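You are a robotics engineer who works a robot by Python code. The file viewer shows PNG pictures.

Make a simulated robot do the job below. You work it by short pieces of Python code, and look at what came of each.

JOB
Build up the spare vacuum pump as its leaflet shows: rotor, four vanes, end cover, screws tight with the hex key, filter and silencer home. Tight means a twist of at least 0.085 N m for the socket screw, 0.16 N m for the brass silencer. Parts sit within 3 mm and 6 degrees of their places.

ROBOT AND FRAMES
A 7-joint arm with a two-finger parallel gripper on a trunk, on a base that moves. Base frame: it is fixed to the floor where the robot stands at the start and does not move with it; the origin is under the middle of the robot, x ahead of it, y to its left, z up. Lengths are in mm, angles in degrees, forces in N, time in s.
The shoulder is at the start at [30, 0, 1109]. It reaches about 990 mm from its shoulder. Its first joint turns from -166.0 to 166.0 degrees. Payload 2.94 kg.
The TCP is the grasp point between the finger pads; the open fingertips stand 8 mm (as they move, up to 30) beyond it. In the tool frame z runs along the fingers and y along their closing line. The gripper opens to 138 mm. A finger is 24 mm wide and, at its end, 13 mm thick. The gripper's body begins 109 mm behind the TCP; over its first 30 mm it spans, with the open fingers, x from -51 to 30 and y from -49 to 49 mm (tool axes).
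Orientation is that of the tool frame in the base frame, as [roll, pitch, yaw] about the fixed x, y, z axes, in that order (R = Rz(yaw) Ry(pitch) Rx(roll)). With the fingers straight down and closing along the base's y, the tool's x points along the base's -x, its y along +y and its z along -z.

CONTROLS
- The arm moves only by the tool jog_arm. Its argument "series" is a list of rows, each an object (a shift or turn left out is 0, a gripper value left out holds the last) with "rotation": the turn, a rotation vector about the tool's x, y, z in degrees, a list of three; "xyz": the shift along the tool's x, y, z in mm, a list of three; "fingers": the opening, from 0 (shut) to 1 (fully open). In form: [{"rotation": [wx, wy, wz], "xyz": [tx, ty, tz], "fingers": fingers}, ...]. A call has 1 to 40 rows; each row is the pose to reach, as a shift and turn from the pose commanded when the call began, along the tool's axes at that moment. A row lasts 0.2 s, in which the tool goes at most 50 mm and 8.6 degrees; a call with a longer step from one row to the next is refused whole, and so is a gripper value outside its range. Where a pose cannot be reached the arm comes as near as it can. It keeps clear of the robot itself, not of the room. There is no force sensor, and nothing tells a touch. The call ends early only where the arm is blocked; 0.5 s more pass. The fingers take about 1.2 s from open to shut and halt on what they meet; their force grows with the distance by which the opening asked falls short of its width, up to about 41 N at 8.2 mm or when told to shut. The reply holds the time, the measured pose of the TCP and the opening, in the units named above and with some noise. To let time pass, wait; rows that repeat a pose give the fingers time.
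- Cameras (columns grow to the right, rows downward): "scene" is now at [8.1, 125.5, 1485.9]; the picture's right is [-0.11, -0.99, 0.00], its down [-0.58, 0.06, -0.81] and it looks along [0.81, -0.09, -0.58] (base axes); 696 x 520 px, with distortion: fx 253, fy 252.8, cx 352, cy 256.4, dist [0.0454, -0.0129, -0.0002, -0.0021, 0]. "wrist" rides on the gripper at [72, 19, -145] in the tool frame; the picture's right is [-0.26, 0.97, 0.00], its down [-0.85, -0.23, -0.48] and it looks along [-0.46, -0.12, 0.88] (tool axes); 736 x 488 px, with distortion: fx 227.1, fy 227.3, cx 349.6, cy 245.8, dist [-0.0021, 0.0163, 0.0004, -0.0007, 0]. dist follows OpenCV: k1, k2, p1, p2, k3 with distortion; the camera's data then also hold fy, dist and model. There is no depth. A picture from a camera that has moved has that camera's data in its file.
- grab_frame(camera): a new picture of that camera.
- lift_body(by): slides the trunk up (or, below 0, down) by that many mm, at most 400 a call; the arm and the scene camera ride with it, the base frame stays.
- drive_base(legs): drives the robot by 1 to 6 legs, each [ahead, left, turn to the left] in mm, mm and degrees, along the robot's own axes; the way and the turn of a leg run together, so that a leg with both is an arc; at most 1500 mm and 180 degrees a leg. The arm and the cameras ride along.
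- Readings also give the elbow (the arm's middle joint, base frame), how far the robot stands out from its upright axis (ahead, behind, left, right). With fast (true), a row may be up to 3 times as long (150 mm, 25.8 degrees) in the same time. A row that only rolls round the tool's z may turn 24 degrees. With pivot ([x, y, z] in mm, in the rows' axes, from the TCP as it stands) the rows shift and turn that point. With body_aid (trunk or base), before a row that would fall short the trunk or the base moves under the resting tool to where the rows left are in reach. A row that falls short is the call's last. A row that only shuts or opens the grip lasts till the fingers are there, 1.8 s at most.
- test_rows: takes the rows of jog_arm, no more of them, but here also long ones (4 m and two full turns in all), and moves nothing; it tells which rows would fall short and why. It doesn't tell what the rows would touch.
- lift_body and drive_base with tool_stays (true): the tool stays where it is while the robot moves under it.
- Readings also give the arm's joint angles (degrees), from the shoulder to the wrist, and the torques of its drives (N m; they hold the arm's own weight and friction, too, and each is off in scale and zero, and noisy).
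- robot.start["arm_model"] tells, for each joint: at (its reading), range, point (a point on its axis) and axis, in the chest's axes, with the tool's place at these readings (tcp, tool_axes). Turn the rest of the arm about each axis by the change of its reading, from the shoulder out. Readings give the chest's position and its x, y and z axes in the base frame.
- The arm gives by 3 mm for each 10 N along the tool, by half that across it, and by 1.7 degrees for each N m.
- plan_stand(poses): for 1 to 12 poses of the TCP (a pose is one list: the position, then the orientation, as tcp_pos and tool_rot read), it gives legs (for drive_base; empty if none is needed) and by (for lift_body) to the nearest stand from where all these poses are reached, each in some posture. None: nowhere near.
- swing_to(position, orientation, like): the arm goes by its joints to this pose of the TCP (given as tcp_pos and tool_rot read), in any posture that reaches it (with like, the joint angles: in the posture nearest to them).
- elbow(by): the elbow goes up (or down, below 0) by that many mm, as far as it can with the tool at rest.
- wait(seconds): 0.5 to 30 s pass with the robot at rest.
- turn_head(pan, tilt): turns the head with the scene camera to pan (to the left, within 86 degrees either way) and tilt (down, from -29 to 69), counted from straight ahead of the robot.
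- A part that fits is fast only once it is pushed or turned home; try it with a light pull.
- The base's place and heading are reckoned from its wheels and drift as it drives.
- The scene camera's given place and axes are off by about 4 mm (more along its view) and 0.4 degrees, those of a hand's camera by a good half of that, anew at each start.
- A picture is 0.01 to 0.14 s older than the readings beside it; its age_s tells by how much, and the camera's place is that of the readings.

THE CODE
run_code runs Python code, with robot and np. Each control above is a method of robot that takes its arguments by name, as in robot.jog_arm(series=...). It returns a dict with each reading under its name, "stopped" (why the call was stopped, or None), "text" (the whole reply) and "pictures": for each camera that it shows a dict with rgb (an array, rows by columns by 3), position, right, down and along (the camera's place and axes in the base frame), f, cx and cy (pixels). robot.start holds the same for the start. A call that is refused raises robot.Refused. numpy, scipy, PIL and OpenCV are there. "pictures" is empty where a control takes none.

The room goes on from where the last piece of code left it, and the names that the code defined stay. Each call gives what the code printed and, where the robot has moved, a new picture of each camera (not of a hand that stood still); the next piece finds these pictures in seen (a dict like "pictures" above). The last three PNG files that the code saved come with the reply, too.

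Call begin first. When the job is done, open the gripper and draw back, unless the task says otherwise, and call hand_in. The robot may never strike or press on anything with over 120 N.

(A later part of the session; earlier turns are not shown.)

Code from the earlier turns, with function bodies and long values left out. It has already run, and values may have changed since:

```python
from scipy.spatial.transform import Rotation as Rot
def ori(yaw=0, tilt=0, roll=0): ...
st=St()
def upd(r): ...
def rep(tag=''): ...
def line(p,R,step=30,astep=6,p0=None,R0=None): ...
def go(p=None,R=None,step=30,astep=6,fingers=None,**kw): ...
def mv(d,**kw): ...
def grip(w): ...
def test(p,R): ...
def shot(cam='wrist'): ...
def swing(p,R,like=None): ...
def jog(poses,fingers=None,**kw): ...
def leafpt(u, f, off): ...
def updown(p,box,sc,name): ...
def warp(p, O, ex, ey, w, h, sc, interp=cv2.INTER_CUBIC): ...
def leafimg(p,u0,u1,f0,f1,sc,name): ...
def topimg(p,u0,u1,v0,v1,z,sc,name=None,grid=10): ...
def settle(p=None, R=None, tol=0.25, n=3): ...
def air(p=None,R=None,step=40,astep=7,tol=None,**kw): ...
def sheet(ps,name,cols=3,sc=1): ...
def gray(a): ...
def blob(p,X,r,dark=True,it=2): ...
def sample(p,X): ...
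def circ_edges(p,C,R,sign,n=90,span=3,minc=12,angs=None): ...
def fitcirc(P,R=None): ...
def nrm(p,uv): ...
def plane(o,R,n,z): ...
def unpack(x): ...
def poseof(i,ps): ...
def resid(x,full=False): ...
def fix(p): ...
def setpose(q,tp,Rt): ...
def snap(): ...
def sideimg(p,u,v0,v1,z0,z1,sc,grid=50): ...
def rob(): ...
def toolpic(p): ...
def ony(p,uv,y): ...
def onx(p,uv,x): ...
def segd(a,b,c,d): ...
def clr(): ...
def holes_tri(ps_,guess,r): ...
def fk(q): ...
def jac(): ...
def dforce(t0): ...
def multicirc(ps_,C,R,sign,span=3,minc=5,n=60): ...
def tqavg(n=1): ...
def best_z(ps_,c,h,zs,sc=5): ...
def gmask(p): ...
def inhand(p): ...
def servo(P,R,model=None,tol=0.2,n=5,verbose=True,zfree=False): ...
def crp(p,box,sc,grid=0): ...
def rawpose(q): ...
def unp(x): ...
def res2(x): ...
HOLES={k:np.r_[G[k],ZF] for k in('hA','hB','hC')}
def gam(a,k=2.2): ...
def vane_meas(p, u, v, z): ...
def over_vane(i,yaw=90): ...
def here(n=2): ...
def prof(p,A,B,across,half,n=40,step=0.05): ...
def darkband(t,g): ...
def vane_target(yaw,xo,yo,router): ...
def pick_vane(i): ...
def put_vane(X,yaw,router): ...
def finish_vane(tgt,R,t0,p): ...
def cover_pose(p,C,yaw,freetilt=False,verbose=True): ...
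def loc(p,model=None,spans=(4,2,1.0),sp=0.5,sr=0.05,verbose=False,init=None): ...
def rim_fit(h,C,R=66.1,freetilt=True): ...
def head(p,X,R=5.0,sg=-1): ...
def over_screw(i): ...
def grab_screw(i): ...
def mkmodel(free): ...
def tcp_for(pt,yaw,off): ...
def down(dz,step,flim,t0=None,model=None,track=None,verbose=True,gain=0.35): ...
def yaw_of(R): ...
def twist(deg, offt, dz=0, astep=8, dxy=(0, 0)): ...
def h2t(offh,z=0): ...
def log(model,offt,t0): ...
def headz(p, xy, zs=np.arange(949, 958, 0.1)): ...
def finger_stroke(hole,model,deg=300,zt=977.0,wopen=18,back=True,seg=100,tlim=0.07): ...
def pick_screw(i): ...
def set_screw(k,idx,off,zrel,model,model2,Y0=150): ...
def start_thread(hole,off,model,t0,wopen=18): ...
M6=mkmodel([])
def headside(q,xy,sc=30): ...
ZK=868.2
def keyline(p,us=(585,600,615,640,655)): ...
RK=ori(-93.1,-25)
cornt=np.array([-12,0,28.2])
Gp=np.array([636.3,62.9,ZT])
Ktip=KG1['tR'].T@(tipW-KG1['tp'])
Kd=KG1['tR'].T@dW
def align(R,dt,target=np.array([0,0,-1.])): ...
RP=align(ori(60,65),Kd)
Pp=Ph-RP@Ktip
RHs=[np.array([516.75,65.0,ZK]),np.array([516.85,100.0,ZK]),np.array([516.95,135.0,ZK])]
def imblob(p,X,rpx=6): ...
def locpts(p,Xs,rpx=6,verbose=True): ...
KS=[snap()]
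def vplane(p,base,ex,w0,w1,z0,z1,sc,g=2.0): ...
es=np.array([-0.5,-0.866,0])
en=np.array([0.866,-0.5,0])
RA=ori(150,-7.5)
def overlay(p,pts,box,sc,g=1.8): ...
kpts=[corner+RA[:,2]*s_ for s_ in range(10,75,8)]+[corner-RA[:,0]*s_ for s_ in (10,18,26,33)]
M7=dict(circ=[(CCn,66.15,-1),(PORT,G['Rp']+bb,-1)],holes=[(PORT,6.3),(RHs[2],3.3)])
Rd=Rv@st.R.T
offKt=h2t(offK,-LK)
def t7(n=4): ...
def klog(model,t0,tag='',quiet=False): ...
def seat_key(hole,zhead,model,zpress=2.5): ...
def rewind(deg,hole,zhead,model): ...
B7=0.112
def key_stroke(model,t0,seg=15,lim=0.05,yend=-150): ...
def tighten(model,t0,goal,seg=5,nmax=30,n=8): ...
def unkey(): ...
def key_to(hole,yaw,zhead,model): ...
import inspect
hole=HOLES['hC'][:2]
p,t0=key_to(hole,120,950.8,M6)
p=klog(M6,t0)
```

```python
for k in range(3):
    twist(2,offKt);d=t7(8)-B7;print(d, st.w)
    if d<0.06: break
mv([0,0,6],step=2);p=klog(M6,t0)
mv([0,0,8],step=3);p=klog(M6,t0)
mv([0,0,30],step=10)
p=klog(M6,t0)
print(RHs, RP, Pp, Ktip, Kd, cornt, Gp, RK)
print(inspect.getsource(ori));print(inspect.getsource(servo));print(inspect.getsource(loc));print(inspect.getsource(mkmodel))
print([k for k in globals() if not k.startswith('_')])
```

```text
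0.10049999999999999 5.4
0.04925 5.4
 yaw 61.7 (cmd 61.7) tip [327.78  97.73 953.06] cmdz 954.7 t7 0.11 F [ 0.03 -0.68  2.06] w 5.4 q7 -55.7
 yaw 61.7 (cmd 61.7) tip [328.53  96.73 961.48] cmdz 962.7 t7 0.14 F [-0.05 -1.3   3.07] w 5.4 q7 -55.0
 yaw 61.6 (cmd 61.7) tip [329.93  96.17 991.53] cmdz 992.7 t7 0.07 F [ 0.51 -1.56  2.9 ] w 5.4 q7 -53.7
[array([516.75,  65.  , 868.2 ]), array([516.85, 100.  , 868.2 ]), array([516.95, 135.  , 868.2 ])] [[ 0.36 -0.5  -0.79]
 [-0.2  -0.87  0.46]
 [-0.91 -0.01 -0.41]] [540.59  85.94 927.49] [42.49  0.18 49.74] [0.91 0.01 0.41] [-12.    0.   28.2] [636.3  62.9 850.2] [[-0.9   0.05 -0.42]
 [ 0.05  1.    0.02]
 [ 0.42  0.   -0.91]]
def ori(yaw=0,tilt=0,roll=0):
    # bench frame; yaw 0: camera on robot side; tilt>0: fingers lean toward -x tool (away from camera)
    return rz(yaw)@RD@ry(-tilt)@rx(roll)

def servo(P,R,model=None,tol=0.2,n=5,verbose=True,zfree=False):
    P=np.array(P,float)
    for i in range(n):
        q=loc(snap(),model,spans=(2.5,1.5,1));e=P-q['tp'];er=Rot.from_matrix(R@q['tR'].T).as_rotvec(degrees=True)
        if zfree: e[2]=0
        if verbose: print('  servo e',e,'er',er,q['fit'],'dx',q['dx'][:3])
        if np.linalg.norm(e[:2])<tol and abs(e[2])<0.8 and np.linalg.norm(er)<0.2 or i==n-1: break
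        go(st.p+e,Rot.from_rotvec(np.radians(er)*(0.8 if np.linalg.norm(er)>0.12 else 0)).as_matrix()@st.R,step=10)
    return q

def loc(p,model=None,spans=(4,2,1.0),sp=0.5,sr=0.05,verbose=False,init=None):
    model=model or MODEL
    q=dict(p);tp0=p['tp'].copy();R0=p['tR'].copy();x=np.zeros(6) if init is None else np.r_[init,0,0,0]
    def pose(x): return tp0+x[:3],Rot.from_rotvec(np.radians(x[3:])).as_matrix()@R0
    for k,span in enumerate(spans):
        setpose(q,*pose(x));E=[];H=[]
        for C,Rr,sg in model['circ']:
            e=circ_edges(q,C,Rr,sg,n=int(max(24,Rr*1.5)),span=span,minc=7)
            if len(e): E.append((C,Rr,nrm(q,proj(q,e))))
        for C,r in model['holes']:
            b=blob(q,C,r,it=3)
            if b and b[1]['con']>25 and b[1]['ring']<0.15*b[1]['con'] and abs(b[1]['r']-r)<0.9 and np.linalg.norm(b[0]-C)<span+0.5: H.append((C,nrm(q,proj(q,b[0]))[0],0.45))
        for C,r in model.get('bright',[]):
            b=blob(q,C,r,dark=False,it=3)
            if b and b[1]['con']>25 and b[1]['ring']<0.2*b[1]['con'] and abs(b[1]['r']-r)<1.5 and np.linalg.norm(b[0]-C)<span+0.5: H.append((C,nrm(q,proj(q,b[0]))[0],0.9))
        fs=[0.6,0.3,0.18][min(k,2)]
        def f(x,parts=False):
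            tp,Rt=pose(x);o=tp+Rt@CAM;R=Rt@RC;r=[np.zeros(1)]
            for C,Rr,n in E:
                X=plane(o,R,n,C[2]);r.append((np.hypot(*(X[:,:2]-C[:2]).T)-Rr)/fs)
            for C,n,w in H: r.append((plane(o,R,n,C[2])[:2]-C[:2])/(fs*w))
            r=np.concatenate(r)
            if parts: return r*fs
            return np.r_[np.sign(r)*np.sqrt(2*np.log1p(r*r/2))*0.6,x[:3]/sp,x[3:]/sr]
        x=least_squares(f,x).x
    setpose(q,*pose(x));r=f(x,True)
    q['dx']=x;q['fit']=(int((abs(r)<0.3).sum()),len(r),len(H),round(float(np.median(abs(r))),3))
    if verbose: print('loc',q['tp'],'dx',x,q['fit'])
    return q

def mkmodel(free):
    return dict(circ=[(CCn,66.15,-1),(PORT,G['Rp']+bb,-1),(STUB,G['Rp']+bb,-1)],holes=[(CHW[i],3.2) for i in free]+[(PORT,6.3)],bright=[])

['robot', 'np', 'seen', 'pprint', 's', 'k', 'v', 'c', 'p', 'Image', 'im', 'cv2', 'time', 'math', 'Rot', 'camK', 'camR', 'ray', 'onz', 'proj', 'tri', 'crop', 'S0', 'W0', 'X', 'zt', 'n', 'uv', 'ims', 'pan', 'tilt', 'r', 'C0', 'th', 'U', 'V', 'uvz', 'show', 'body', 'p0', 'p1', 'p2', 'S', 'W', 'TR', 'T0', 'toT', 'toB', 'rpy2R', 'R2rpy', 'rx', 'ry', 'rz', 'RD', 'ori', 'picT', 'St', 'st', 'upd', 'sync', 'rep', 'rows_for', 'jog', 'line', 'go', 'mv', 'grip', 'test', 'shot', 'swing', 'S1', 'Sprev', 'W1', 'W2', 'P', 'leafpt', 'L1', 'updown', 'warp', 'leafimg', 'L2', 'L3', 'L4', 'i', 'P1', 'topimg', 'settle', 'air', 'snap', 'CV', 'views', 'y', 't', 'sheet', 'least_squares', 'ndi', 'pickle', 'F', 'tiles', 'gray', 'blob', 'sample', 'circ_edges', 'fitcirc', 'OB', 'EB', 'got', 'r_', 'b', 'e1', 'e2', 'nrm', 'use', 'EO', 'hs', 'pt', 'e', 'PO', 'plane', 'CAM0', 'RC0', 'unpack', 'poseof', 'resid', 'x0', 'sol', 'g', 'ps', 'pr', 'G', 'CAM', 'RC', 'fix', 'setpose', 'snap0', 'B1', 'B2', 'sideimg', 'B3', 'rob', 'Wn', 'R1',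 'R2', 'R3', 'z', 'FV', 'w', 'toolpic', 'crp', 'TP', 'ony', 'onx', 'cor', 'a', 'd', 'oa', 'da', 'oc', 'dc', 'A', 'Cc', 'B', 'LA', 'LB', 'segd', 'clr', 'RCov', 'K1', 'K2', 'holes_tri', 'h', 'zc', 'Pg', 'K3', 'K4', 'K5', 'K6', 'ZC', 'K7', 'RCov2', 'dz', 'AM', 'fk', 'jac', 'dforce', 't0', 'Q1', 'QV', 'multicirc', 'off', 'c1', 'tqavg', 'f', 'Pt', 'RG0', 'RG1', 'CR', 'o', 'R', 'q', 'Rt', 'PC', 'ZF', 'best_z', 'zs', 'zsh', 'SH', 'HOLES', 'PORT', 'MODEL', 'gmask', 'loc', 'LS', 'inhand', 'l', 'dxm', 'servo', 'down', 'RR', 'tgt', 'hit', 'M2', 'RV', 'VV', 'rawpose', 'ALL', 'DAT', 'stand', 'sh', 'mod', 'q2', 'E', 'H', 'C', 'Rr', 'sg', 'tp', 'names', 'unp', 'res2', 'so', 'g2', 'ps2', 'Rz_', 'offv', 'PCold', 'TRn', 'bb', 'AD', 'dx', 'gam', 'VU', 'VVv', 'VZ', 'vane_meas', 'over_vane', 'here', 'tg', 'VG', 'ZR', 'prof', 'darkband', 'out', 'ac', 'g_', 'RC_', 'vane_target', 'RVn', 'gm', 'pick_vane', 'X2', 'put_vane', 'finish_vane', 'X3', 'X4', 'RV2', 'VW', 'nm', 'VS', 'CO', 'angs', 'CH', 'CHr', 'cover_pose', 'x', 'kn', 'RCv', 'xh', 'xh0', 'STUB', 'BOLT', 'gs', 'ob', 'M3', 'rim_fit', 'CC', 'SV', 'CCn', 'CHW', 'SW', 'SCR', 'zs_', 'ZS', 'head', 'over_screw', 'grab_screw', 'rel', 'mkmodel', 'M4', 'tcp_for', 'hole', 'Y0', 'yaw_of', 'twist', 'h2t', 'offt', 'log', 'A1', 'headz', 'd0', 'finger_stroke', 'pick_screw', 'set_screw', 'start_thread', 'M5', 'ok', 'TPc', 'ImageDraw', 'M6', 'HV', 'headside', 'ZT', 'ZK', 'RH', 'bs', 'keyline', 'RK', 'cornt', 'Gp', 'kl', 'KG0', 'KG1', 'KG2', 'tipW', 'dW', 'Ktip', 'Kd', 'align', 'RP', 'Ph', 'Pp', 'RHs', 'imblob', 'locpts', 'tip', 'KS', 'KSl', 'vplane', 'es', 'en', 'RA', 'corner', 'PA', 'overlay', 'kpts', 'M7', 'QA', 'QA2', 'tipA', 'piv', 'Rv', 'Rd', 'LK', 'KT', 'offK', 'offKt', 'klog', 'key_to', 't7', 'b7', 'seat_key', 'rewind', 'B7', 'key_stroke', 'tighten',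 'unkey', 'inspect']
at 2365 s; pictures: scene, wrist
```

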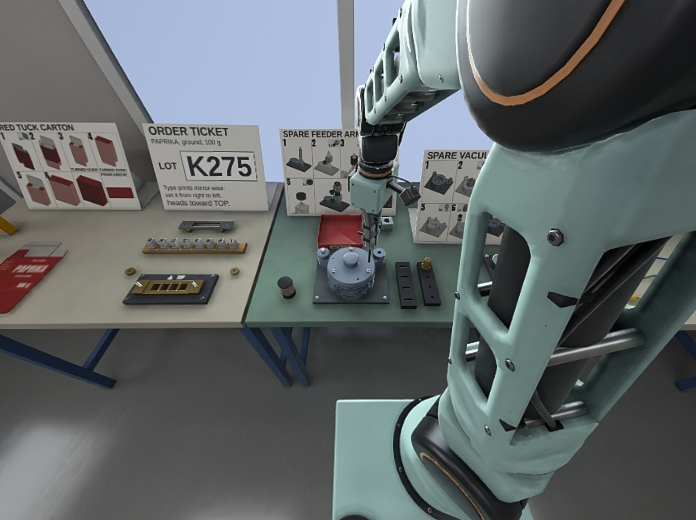

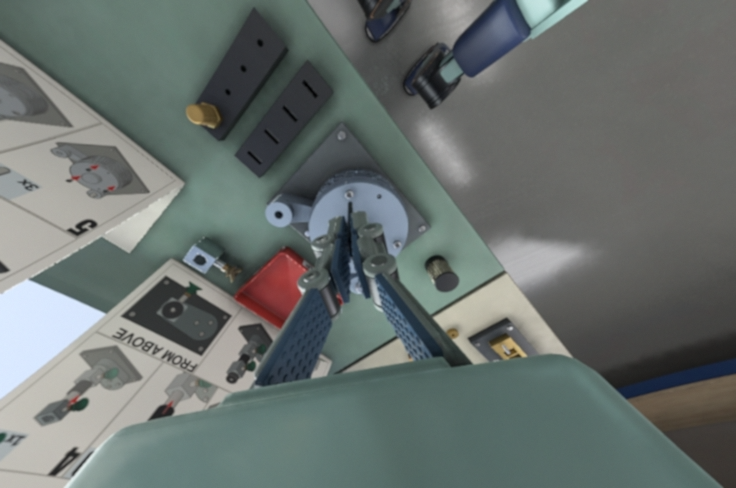

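```python
for n in ['RA','PA','corner','es','en','kpts','tipA','piv','Rv','Rd','offK','tipW','dW','kl','ZK','ZT','M7','RD']:
    print(n,globals()[n])
print(yaw_of(RA), yaw_of(Rd))
```

```text
RA [[ 0.5   0.87  0.07]
 [ 0.86 -0.5   0.11]
 [ 0.13  0.   -0.99]]
PA [511.75  91.16 938.73]
corner [511.55  90.82 941.7 ]
es [-0.5  -0.87  0.  ]
en [ 0.87 -0.5   0.  ]
kpts [array([512.2 ,  91.95, 931.79]), array([512.72,  92.86, 923.85]), array([513.25,  93.76, 915.92]), array([513.77,  94.66, 907.99]), array([514.29,  95.57, 900.06]), array([514.81,  96.47, 892.13]), array([515.34,  97.38, 884.2 ]), array([515.86,  98.28, 876.26]), array([516.38,  99.19, 868.33]), array([506.59,  82.23, 940.39]), array([502.63,  75.37, 939.35]), array([498.66,  68.5 , 938.31]), array([495.19,  62.49, 937.39])]
tipA [ 0.32 -0.4  89.96]
piv [515.92 100.52 859.54]
Rv [[ 0.53  0.85  0.  ]
 [ 0.85 -0.53  0.  ]
 [ 0.    0.   -1.  ]]
Rd [[ 1.    0.03  0.07]
 [-0.04  0.99  0.11]
 [-0.07 -0.11  0.99]]
offK [0.35 0.2 ]
tipW [578.    66.96 852.7 ]
dW [-1.    0.06  0.  ]
kl [[585.    64.86   6.55]
 [595.    64.32   6.35]
 [605.    63.72   6.55]
 [615.    63.48   7.15]]
ZK 868.2
ZT 850.2
M7 {'circ': [(array([282.43, 125.  , 945.2 ]), 66.15, -1), (array([370.16, 199.98, 910.15]), np.float64(19.067620802286005), -1)], 'holes': [(array([370.16, 199.98, 910.15]), 6.3), (array([516.95, 135.  , 868.2 ]), 3.3)]}
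RD [[ 0. -1.  0.]
 [-1.  0.  0.]
 [ 0.  0. -1.]]
150.0 87.78729476358161
at 2365 s; pictures: none, as the robot has not moved
```

```python
twist(150-yaw_of(st.R),offKt)
R=ori(150,0);Ph=RHs[1]
air(np.r_[Ph[:2],1080],R,step=25)
air(np.r_[Ph[:2],ZK+12]-R@offKt,R,step=20)
p=snap();q=loc(p,M7,verbose=True)
print('tip',q['tp']+q['tR']@offKt,st.w)
sheet([overlay(q,[RHs[0],RHs[1],RHs[2],q['tp']+q['tR']@offKt],(290,160,410,260),8)],'a.png',1)
```

```text
loc [517.98 100.69 969.06] dx [ 0.98 -0.25  0.25  0.01  0.01  0.05] (80, 100, 2, 0.168)
tip [517.27 100.74 880.09] 5.4
at 2373 s; pictures: scene, wrist, a.png
```

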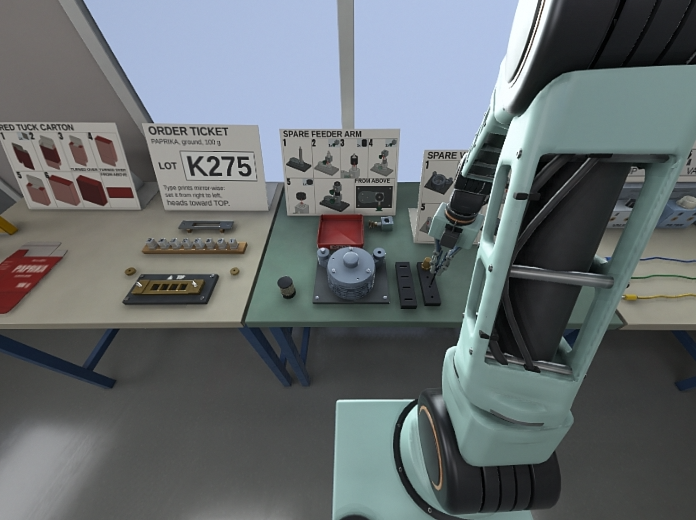

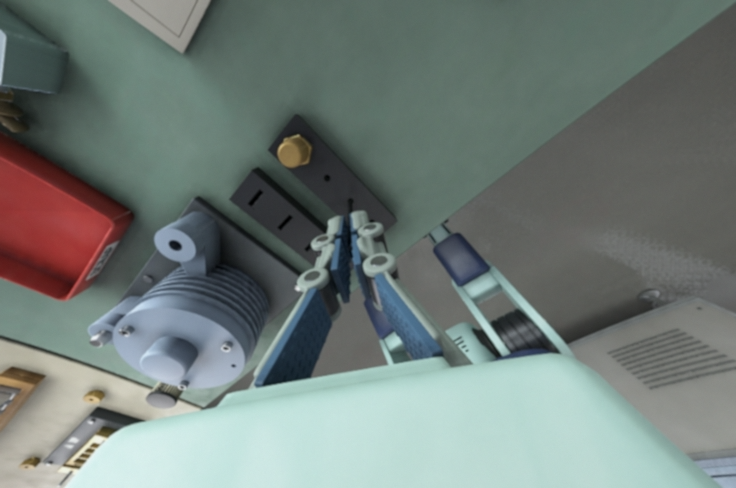

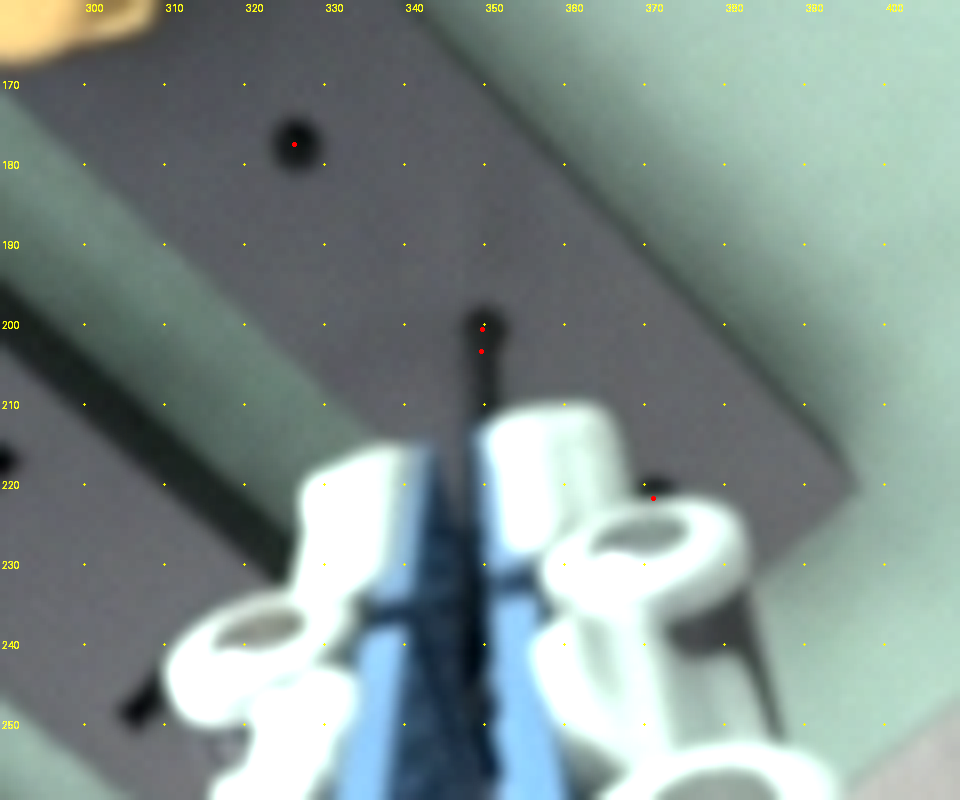

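```python
t0=tqavg(3);p=klog(M7,t0)
for dz_,gn in [(5,0.9),(4,0.6),(2,0.5),(1.5,0.4),(1.5,0.3),(2,0.2)]:
    e=Ph-p['tip'];mv([e[0]*gn,e[1]*gn,-dz_],step=3);p=klog(M7,t0)
    if p['F'][2]>5: break
```

```text
yaw 150.3 (cmd 150.0) tip [517.21 100.72 880.06] cmdz 880.2 t7 0.10 F [-0.04 -0.01  0.42] w 5.4 q7 -172.5
 yaw 150.3 (cmd 150.0) tip [516.94 101.51 875.07] cmdz 875.2 t7 0.09 F [-0.32  0.07 -0.53] w 4.9 q7 -170.6
 yaw 150.3 (cmd 150.0) tip [516.92 101.06 870.78] cmdz 871.2 t7 0.09 F [ 0.42  0.65 -1.75] w 4.9 q7 -169.0
 yaw 150.3 (cmd 150.0) tip [517.01 100.08 867.8 ] cmdz 869.2 t7 0.09 F [ 0.83  0.53 -1.89] w 4.9 q7 -168.2
 yaw 150.3 (cmd 150.0) tip [515.99 100.2  866.02] cmdz 867.7 t7 0.08 F [ 0.71  0.42 -1.52] w 4.9 q7 -166.8
 yaw 150.3 (cmd 150.0) tip [516.86 100.3  864.84] cmdz 866.2 t7 0.14 F [ 0.76  0.5  -1.2 ] w 4.9 q7 -167.0
 yaw 150.2 (cmd 150.0) tip [517.04 100.8  862.97] cmdz 864.2 t7 0.14 F [ 0.65  0.48 -2.01] w 4.9 q7 -167.0
at 2381 s; pictures: scene, wrist
```

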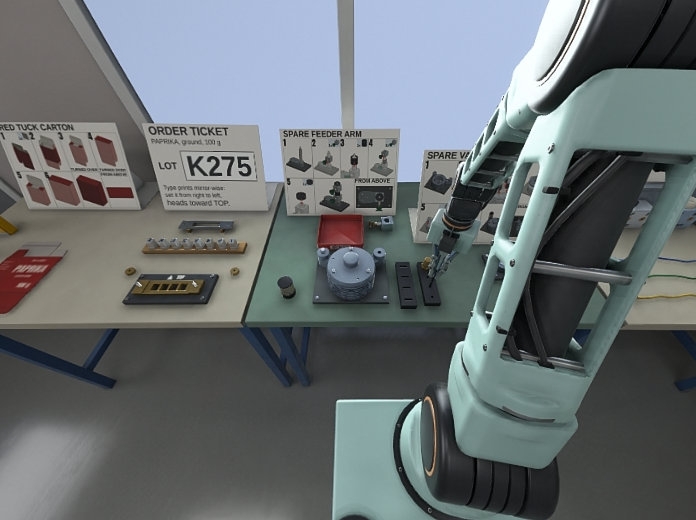

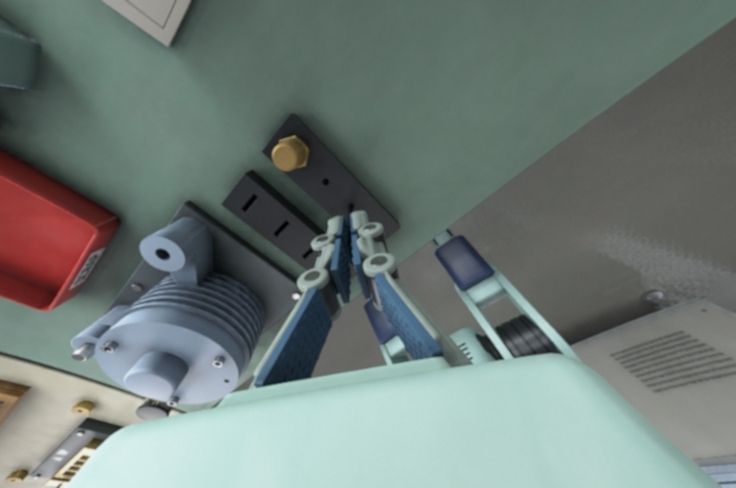

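```python
for dz_ in [4,4,2,1,1,1]:
    e=Ph-p['tip'];mv([e[0]*0.3,e[1]*0.3,-dz_],step=3);p=klog(M7,t0)
    if p['F'][2]>3 or p['tip'][2]<851.0: break
pv=st.p+st.R@(offKt-[0,0,8.5])
ax=np.cross([0,0,1],es)
Rl=Rot.from_rotvec(ax*np.radians(5.5)).as_matrix()
ps_=[]
for k in (0.33,0.66,1):
    Rk=Rot.from_rotvec(ax*np.radians(5.5*k)).as_matrix();ps_.append((pv+Rk@(st.p-pv),Rk@st.R))
jog(ps_);p=klog(M7,t0)
print(st.R, RA)
```

```text
yaw 150.3 (cmd 150.0) tip [517.42 100.08 858.45] cmdz 860.2 t7 0.14 F [ 0.87  0.56 -1.14] w 4.9 q7 -165.8
 yaw 150.3 (cmd 150.0) tip [517.56 100.03 855.49] cmdz 856.2 t7 0.10 F [ 1.02  0.95 -1.91] w 4.9 q7 -165.8
 yaw 150.2 (cmd 150.0) tip [517.34 100.91 853.22] cmdz 854.2 t7 0.09 F [ 0.81  0.9  -2.24] w 4.9 q7 -165.8
 yaw 150.3 (cmd 150.0) tip [516.51  99.98 852.3 ] cmdz 853.2 t7 0.11 F [ 0.84  0.44 -0.69] w 4.9 q7 -165.7
 yaw 150.2 (cmd 150.0) tip [516.42  99.85 851.21] cmdz 852.2 t7 0.06 F [ 0.45  1.29 -2.76] w 4.9 q7 -165.7
 yaw 150.2 (cmd 150.0) tip [516.42  99.92 850.49] cmdz 851.2 t7 0.11 F [ 0.89  1.16 -1.93] w 4.9 q7 -165.7
 yaw 149.9 (cmd 150.0) tip [516.97 101.   850.57] cmdz 850.8 t7 0.10 F [ 0.39 -1.78  3.33] w 4.9 q7 -161.3
[[ 0.5   0.87  0.05]
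 [ 0.86 -0.5   0.08]
 [ 0.1   0.   -1.  ]] [[ 0.5   0.87  0.07]
 [ 0.86 -0.5   0.11]
 [ 0.13  0.   -0.99]]
at 2389 s; pictures: scene, wrist
```

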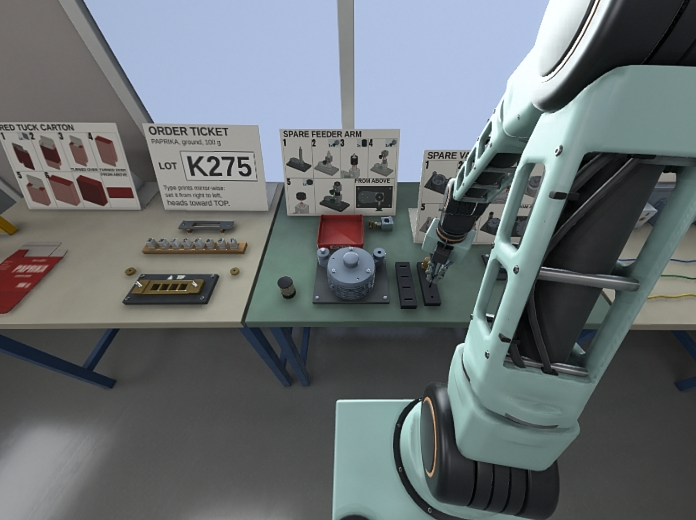

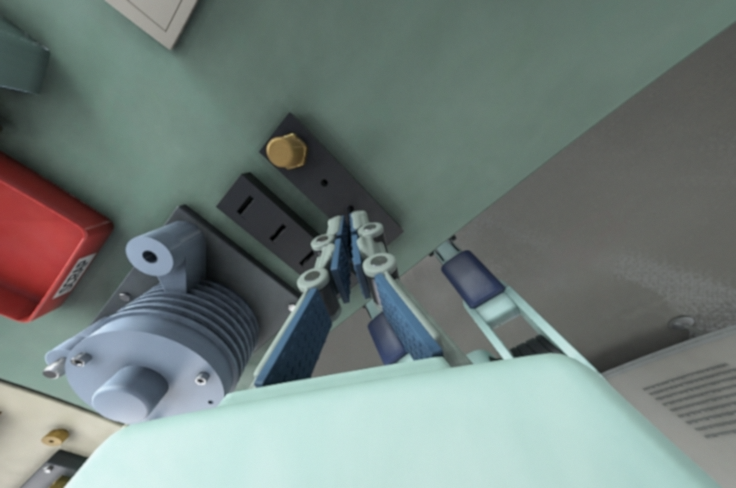

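```python
grip(12);grip(36)
p1=snap()
go(st.p-st.R[:,2]*25,step=8);p2=snap()
go(st.p+[0,0,45],step=15)
p3=snap()
sheet([gam(crp(x,(280,160,420,330),4),1.5) for x in (p1,p2,p3)],'a.png',3)
```

```text
at 2394 s; pictures: scene, wrist, a.png
```

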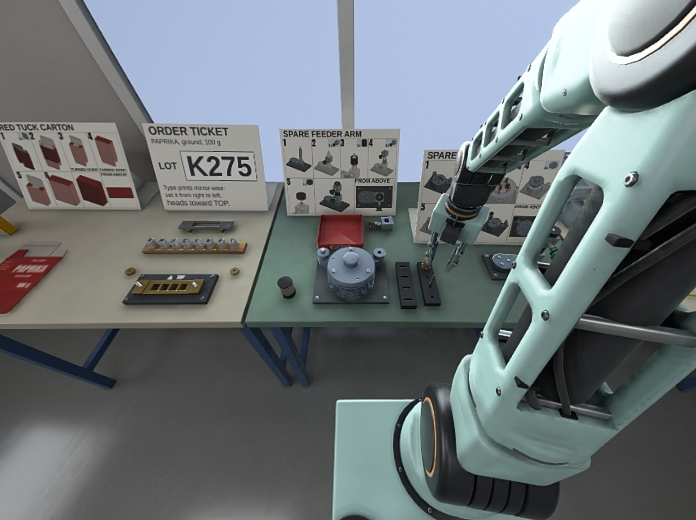

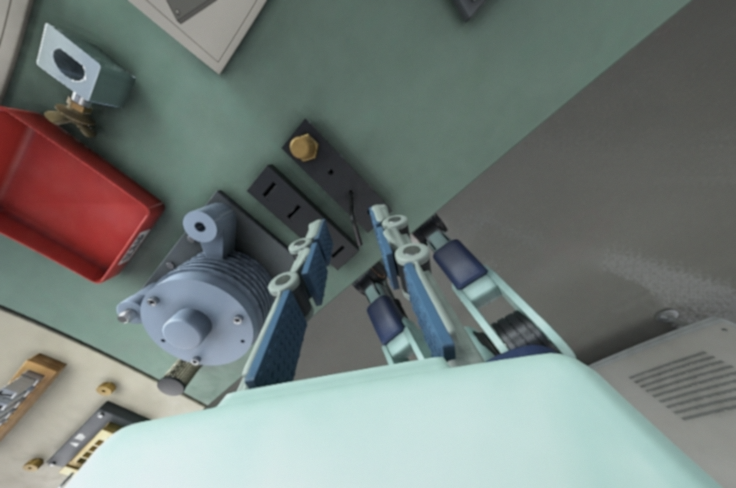

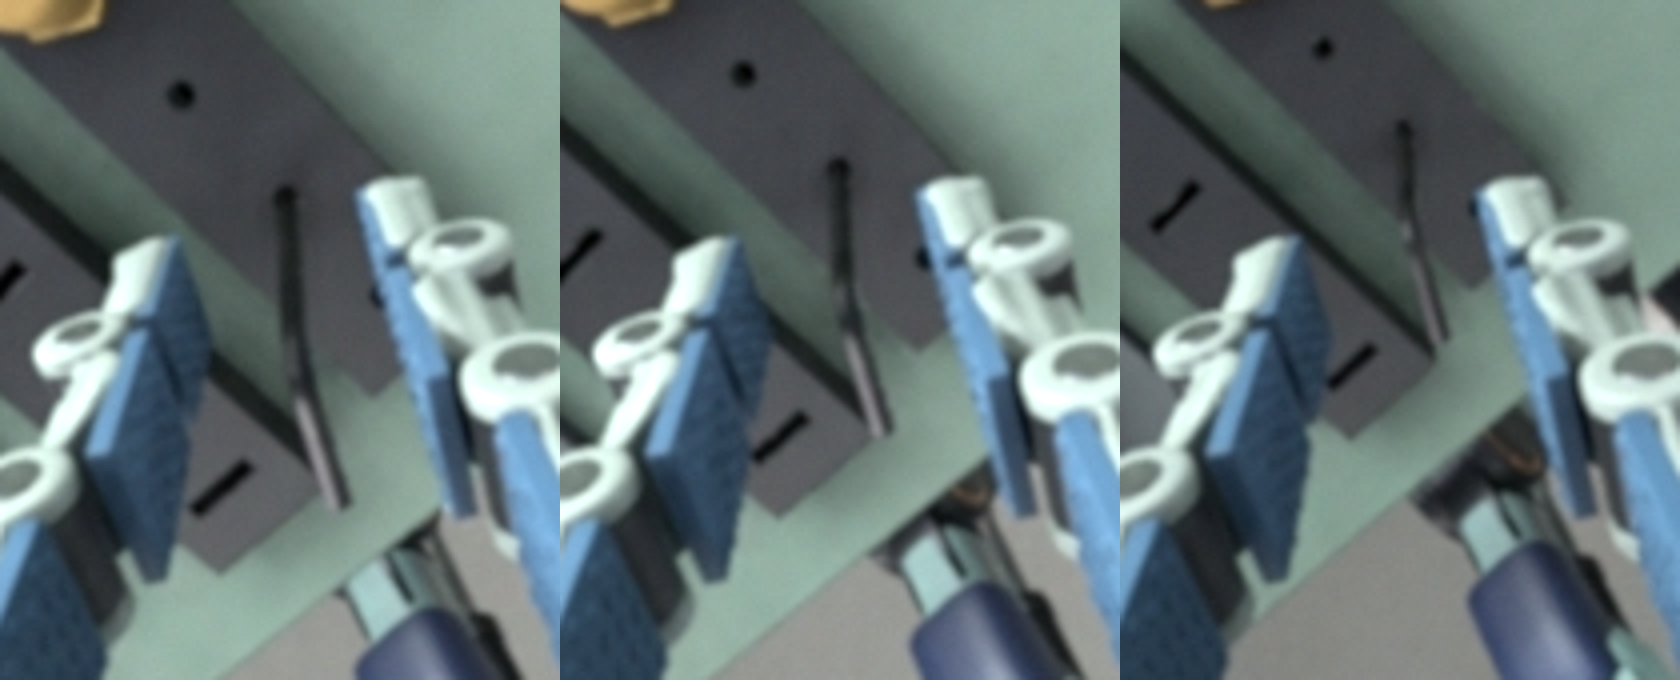

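```python
qs=[loc(x,M7,verbose=True) for x in (p1,p2,p3)]
sheet([overlay(x,kpts,(320,180,390,300),8,1.6) for x in qs],'a.png',3)
rep()
print(RP, ori(60,65))
print(KS if not isinstance(KS,(list,dict)) else type(KS), len(KS))
for x in (KS if isinstance(KS,list) else [KS]):
    print(x['tp'], x['tR'])
```

```text
loc [512.99  94.9  938.41] dx [ 0.67 -0.18 -0.26  0.01 -0.02  0.  ] (76, 80, 2, 0.101)
loc [513.66  91.5  964.57] dx [ 0.75  0.08 -0.16  0.01 -0.04  0.02] (77, 96, 2, 0.143)
loc [ 511.56   89.85 1010.87] dx [ 0.34  0.91  0.16  0.04 -0.03  0.01] (69, 88, 2, 0.158)
 cmd [ 511.62   88.51 1009.71] meas-cmd [-0.61  0.09  1.09] rot [ 0.22 -0.01 -0.08] w 35.9 q [   7.7    9.9   -4.6  125.2   -1.5   39.4 -160.4] stop None
[[ 0.36 -0.5  -0.79]
 [-0.2  -0.87  0.46]
 [-0.91 -0.01 -0.41]] [[ 0.37 -0.5  -0.78]
 [-0.21 -0.87  0.45]
 [-0.91  0.   -0.42]]
<class 'list'> 8
[541.22  85.94 910.04] [[ 0.36 -0.5  -0.79]
 [-0.2  -0.87  0.45]
 [-0.91 -0.01 -0.41]]
[575.57  64.49 929.49] [[ 0.36 -0.5  -0.79]
 [-0.2  -0.87  0.45]
 [-0.91 -0.01 -0.41]]
[575.62  64.84 997.09] [[ 0.36 -0.49 -0.79]
 [-0.2  -0.87  0.45]
 [-0.91 -0.01 -0.42]]
[ 560.1    81.51 1029.38] [[ 0.72 -0.64 -0.26]
 [-0.61 -0.76  0.22]
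 [-0.34 -0.   -0.94]]
[ 515.3   128.57 1010.42] [[-0.49 -0.87  0.08]
 [-0.85  0.5   0.15]
 [-0.17  0.   -0.99]]
[ 515.75  100.39 1003.81] [[-0.5  -0.87 -0.  ]
 [-0.87  0.5  -0.01]
 [ 0.01 -0.   -1.  ]]
[558.18  81.82 999.38] [[-0.79  0.5   0.37]
 [ 0.45  0.87 -0.21]
 [-0.43 -0.   -0.9 ]]
[530.62 130.67 998.74] [[-0.14 -0.99  0.1 ]
 [-0.81  0.17  0.56]
 [-0.57 -0.   -0.82]]
at 2394 s; pictures: a.png
```

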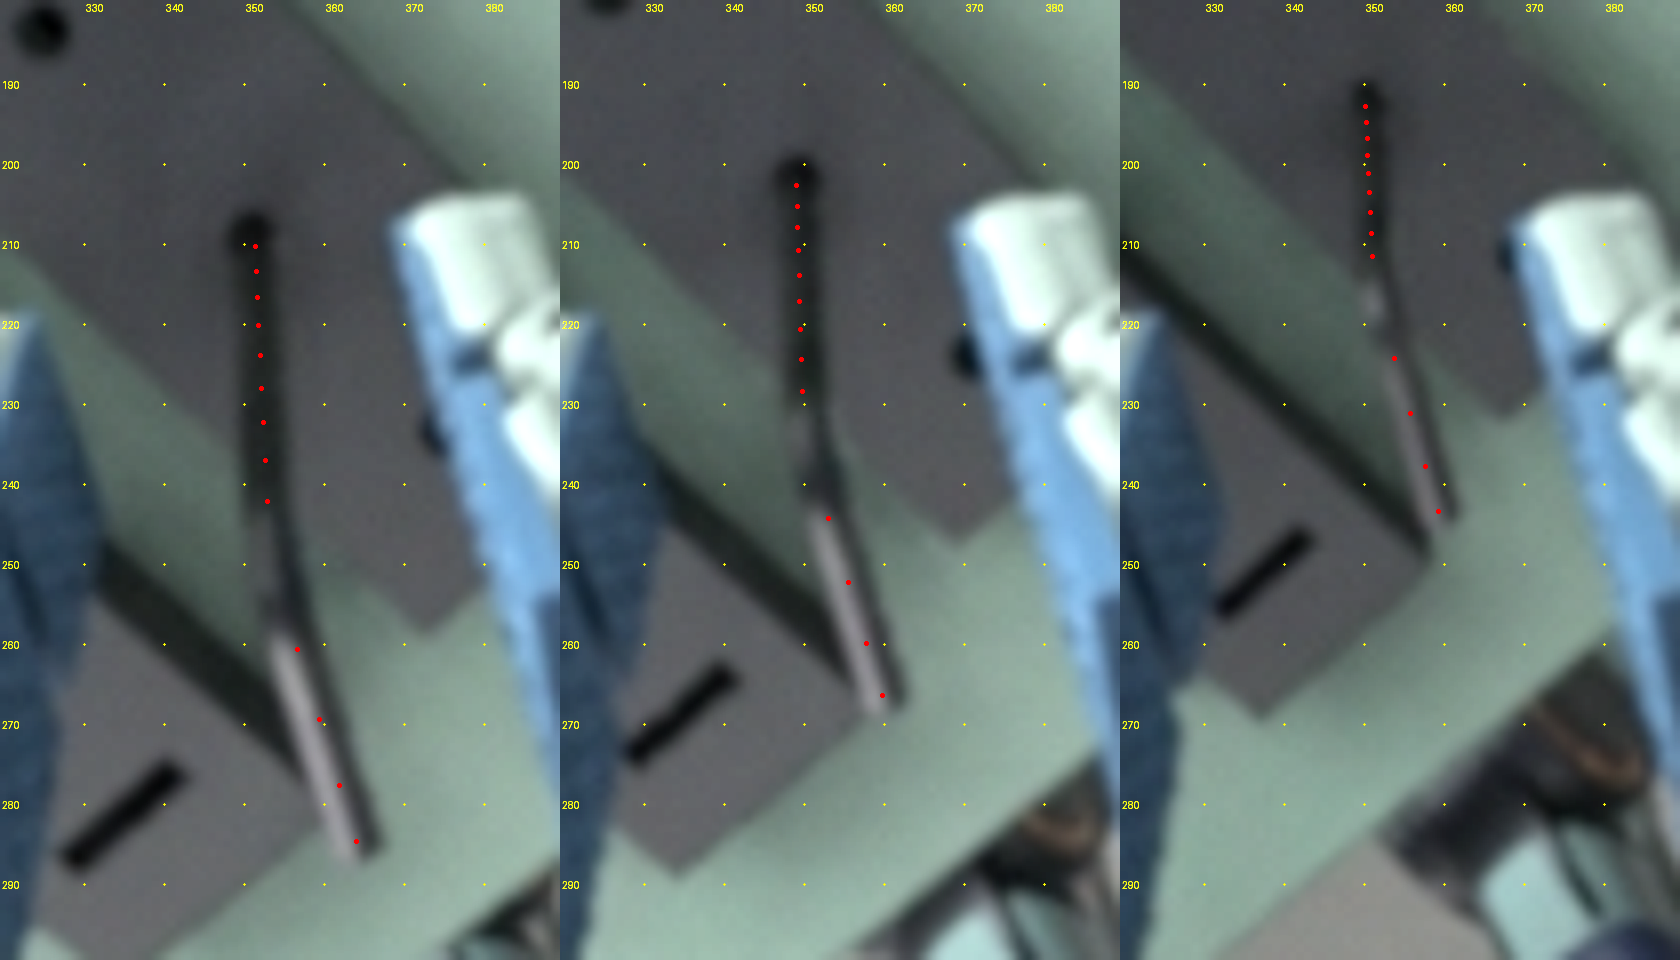

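```python
pvK=np.array([516.85,100,859.5])+es*(-0.2)
Rl=Rot.from_rotvec(np.cross([0,0,1],es)*np.radians(7.0)).as_matrix()
RS=Rl@RP
# key axis point where the pad corner goes
kdir=(kpts[0]-kpts[8])/np.linalg.norm(kpts[0]-kpts[8]);ktip=kpts[8]+kdir*((850.4-kpts[8][2])/kdir[2])
PS=ktip-RS@Ktip
print(ktip,PS,RS@Kd,-kdir)
air([545,85,1030],ori(100,0),step=25)
air([560.1,81.5,1029.4],ori(50,20),step=25);rep()
test([575.6,64.8,997.1],RS)
```

```text
[517.56 101.23 850.4 ] [537.74  80.92 909.22] [ 0.06  0.11 -0.99] [ 0.07  0.11 -0.99]
 cmd [ 560.1   81.5 1029.4] meas-cmd [-0.55 -0.98 -2.9 ] rot [0.13 0.15 0.11] w 35.9 q [  18.7   11.5  -16.6  123.3   31.9   48.4 -106.5] stop None
every row is in reach
at 2399 s; pictures: scene, wrist
```

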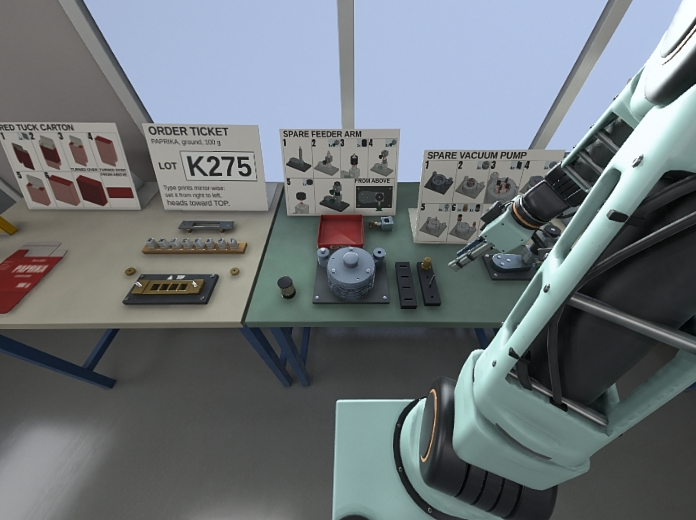

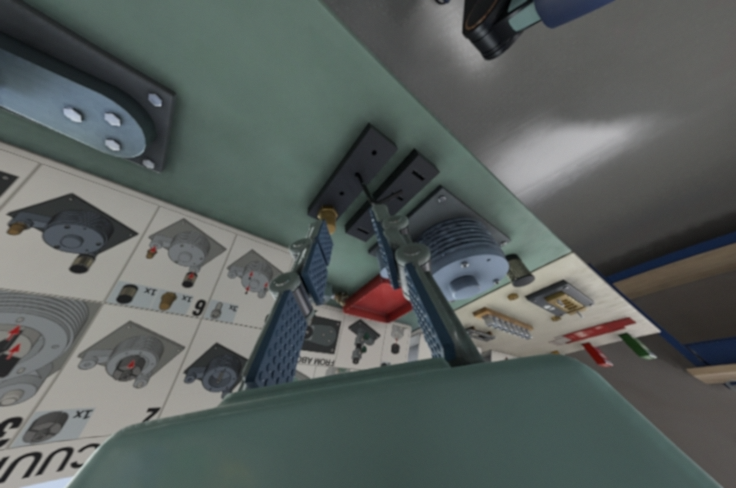

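```python
air([575.6,64.8,997.1],RS,step=20,astep=6);rep()
Pa=PS-RS[:,2]*45
test(Pa,RS)
air(Pa,RS,step=15);rep()
p=snap()
sheet([overlay(p,kpts+list(RHs),(270,100,450,330),4,1.6)],'a.png',1)
```

```text
cmd [575.6  64.8 997.1] meas-cmd [-0.4  -0.32 -0.5 ] rot [-0.06  0.06  0.11] w 35.9 q [  50.3   39.1   -9.8  118.1   61.7   81.5 -169.2] stop None
every row is in reach
 cmd [571.99  58.35 927.72] meas-cmd [0.62 0.68 1.18] rot [0.07 0.23 0.13] w 35.9 q [  62.7   48.9    3.9  116.3   57.5   70.8 -172.6] stop None
at 2404 s; pictures: scene, wrist, a.png
```

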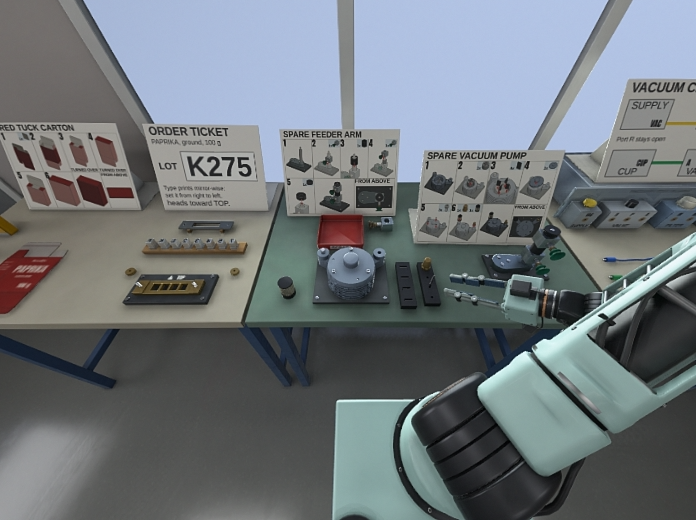

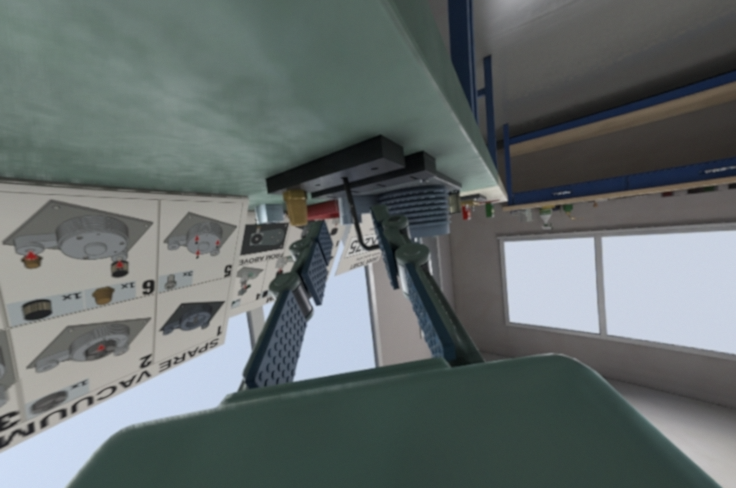

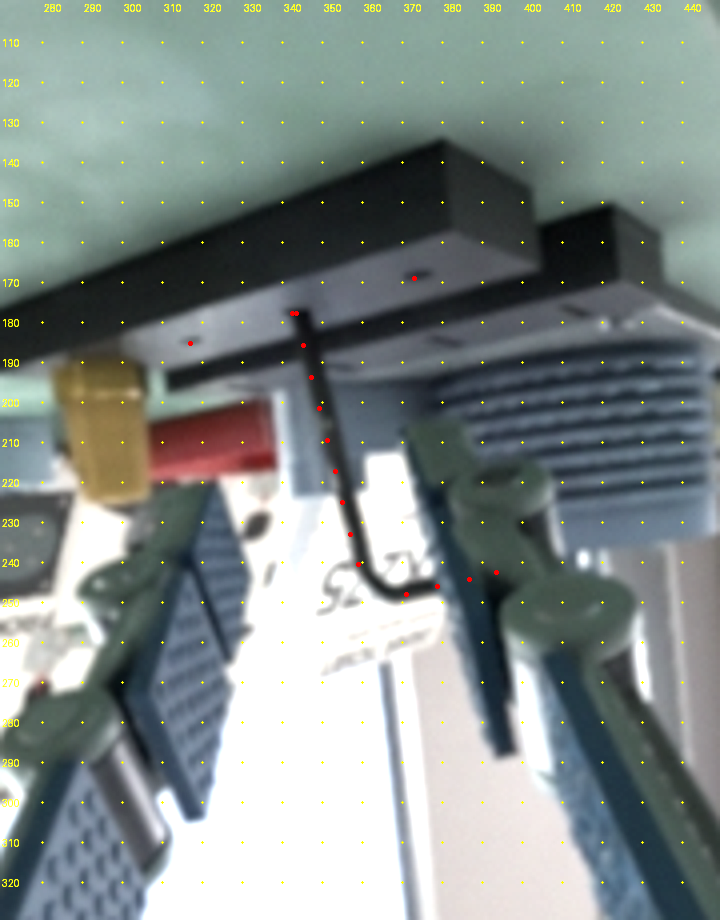

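```python
SIL=[p]
PS2=PS-en*0.8
go(PS2-RS[:,2]*15,RS,step=10);go(PS2,RS,step=6);rep()
if np.linalg.norm(st.mp-PS2)>0.8: settle(PS2,RS,0.7,2);rep()
p=snap();SIL.append(p)
sheet([overlay(p,kpts+list(RHs)+[p['tp']+p['tR']@cornt],(270,100,450,330),4,1.6)],'a.png',1)
```

```text
cmd [537.05  81.32 909.22] meas-cmd [0.08 0.71 0.48] rot [0.   0.15 0.02] w 35.9 q [  65.1   51.9   12.7  118.3   58.8   61.8 -172.6] stop None
 cmd [537.05  81.32 909.22] meas-cmd [-0.55 -0.78  0.38] rot [0.   0.15 0.02] w 35.9 q [  65.1   51.9   12.7  118.3   58.9   61.8 -172.7] stop None
at 2407 s; pictures: scene, wrist, a.png
```

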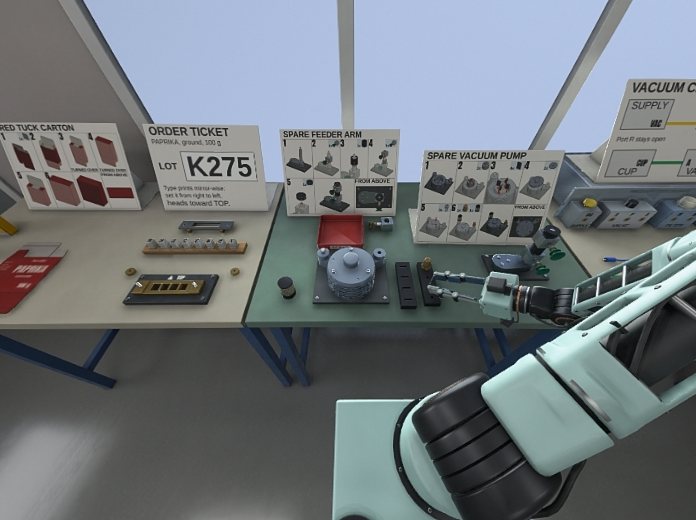

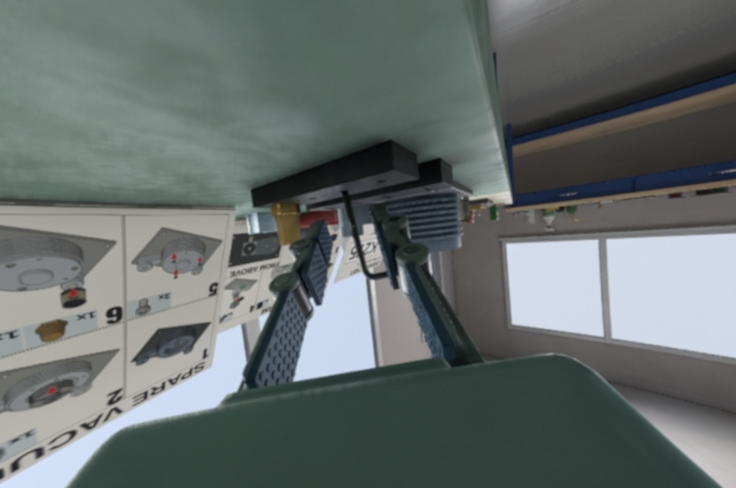

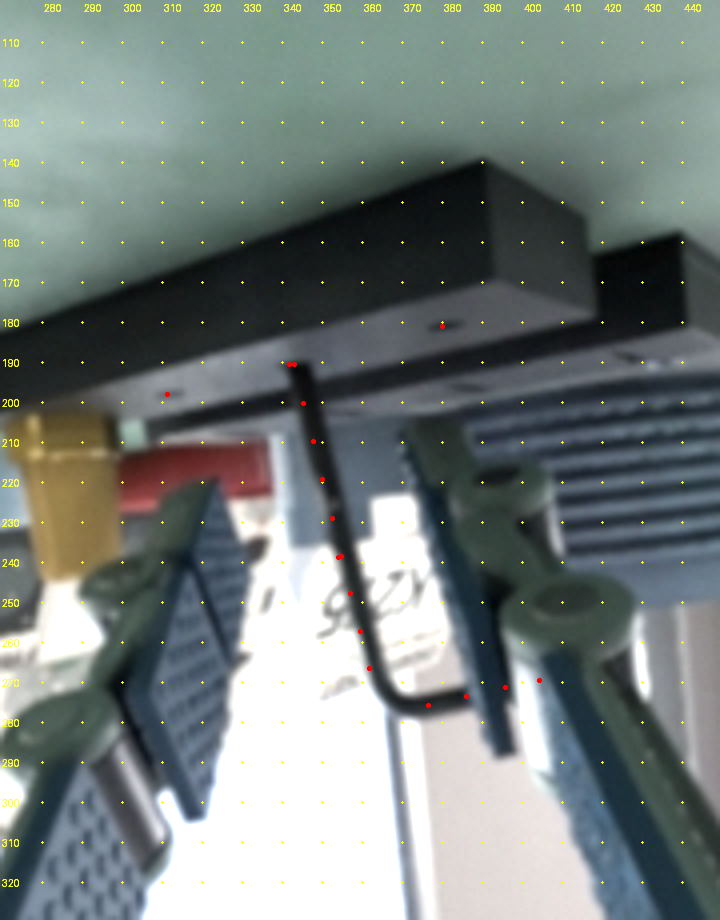

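```python
go(st.p+st.R[:,1]*0.9,step=3)
grip(14);grip(0);print(st.w)
pA=snap()
go(st.p+kdir*10,step=4);pB=snap();print(st.w)
go(st.p+kdir*16,step=6);pC=snap();print(st.w)
def kin(p): return [p['tp']+p['tR']@(Ktip-Kd*s_) for s_ in (0,20,40,60,80)]
sheet([overlay(x,kin(x),(300,160,420,310),5,1.6) for x in (pA,pB,pC)],'a.png',3)
```

```text
5.9
5.9
5.9
at 2413 s; pictures: scene, wrist, a.png
```

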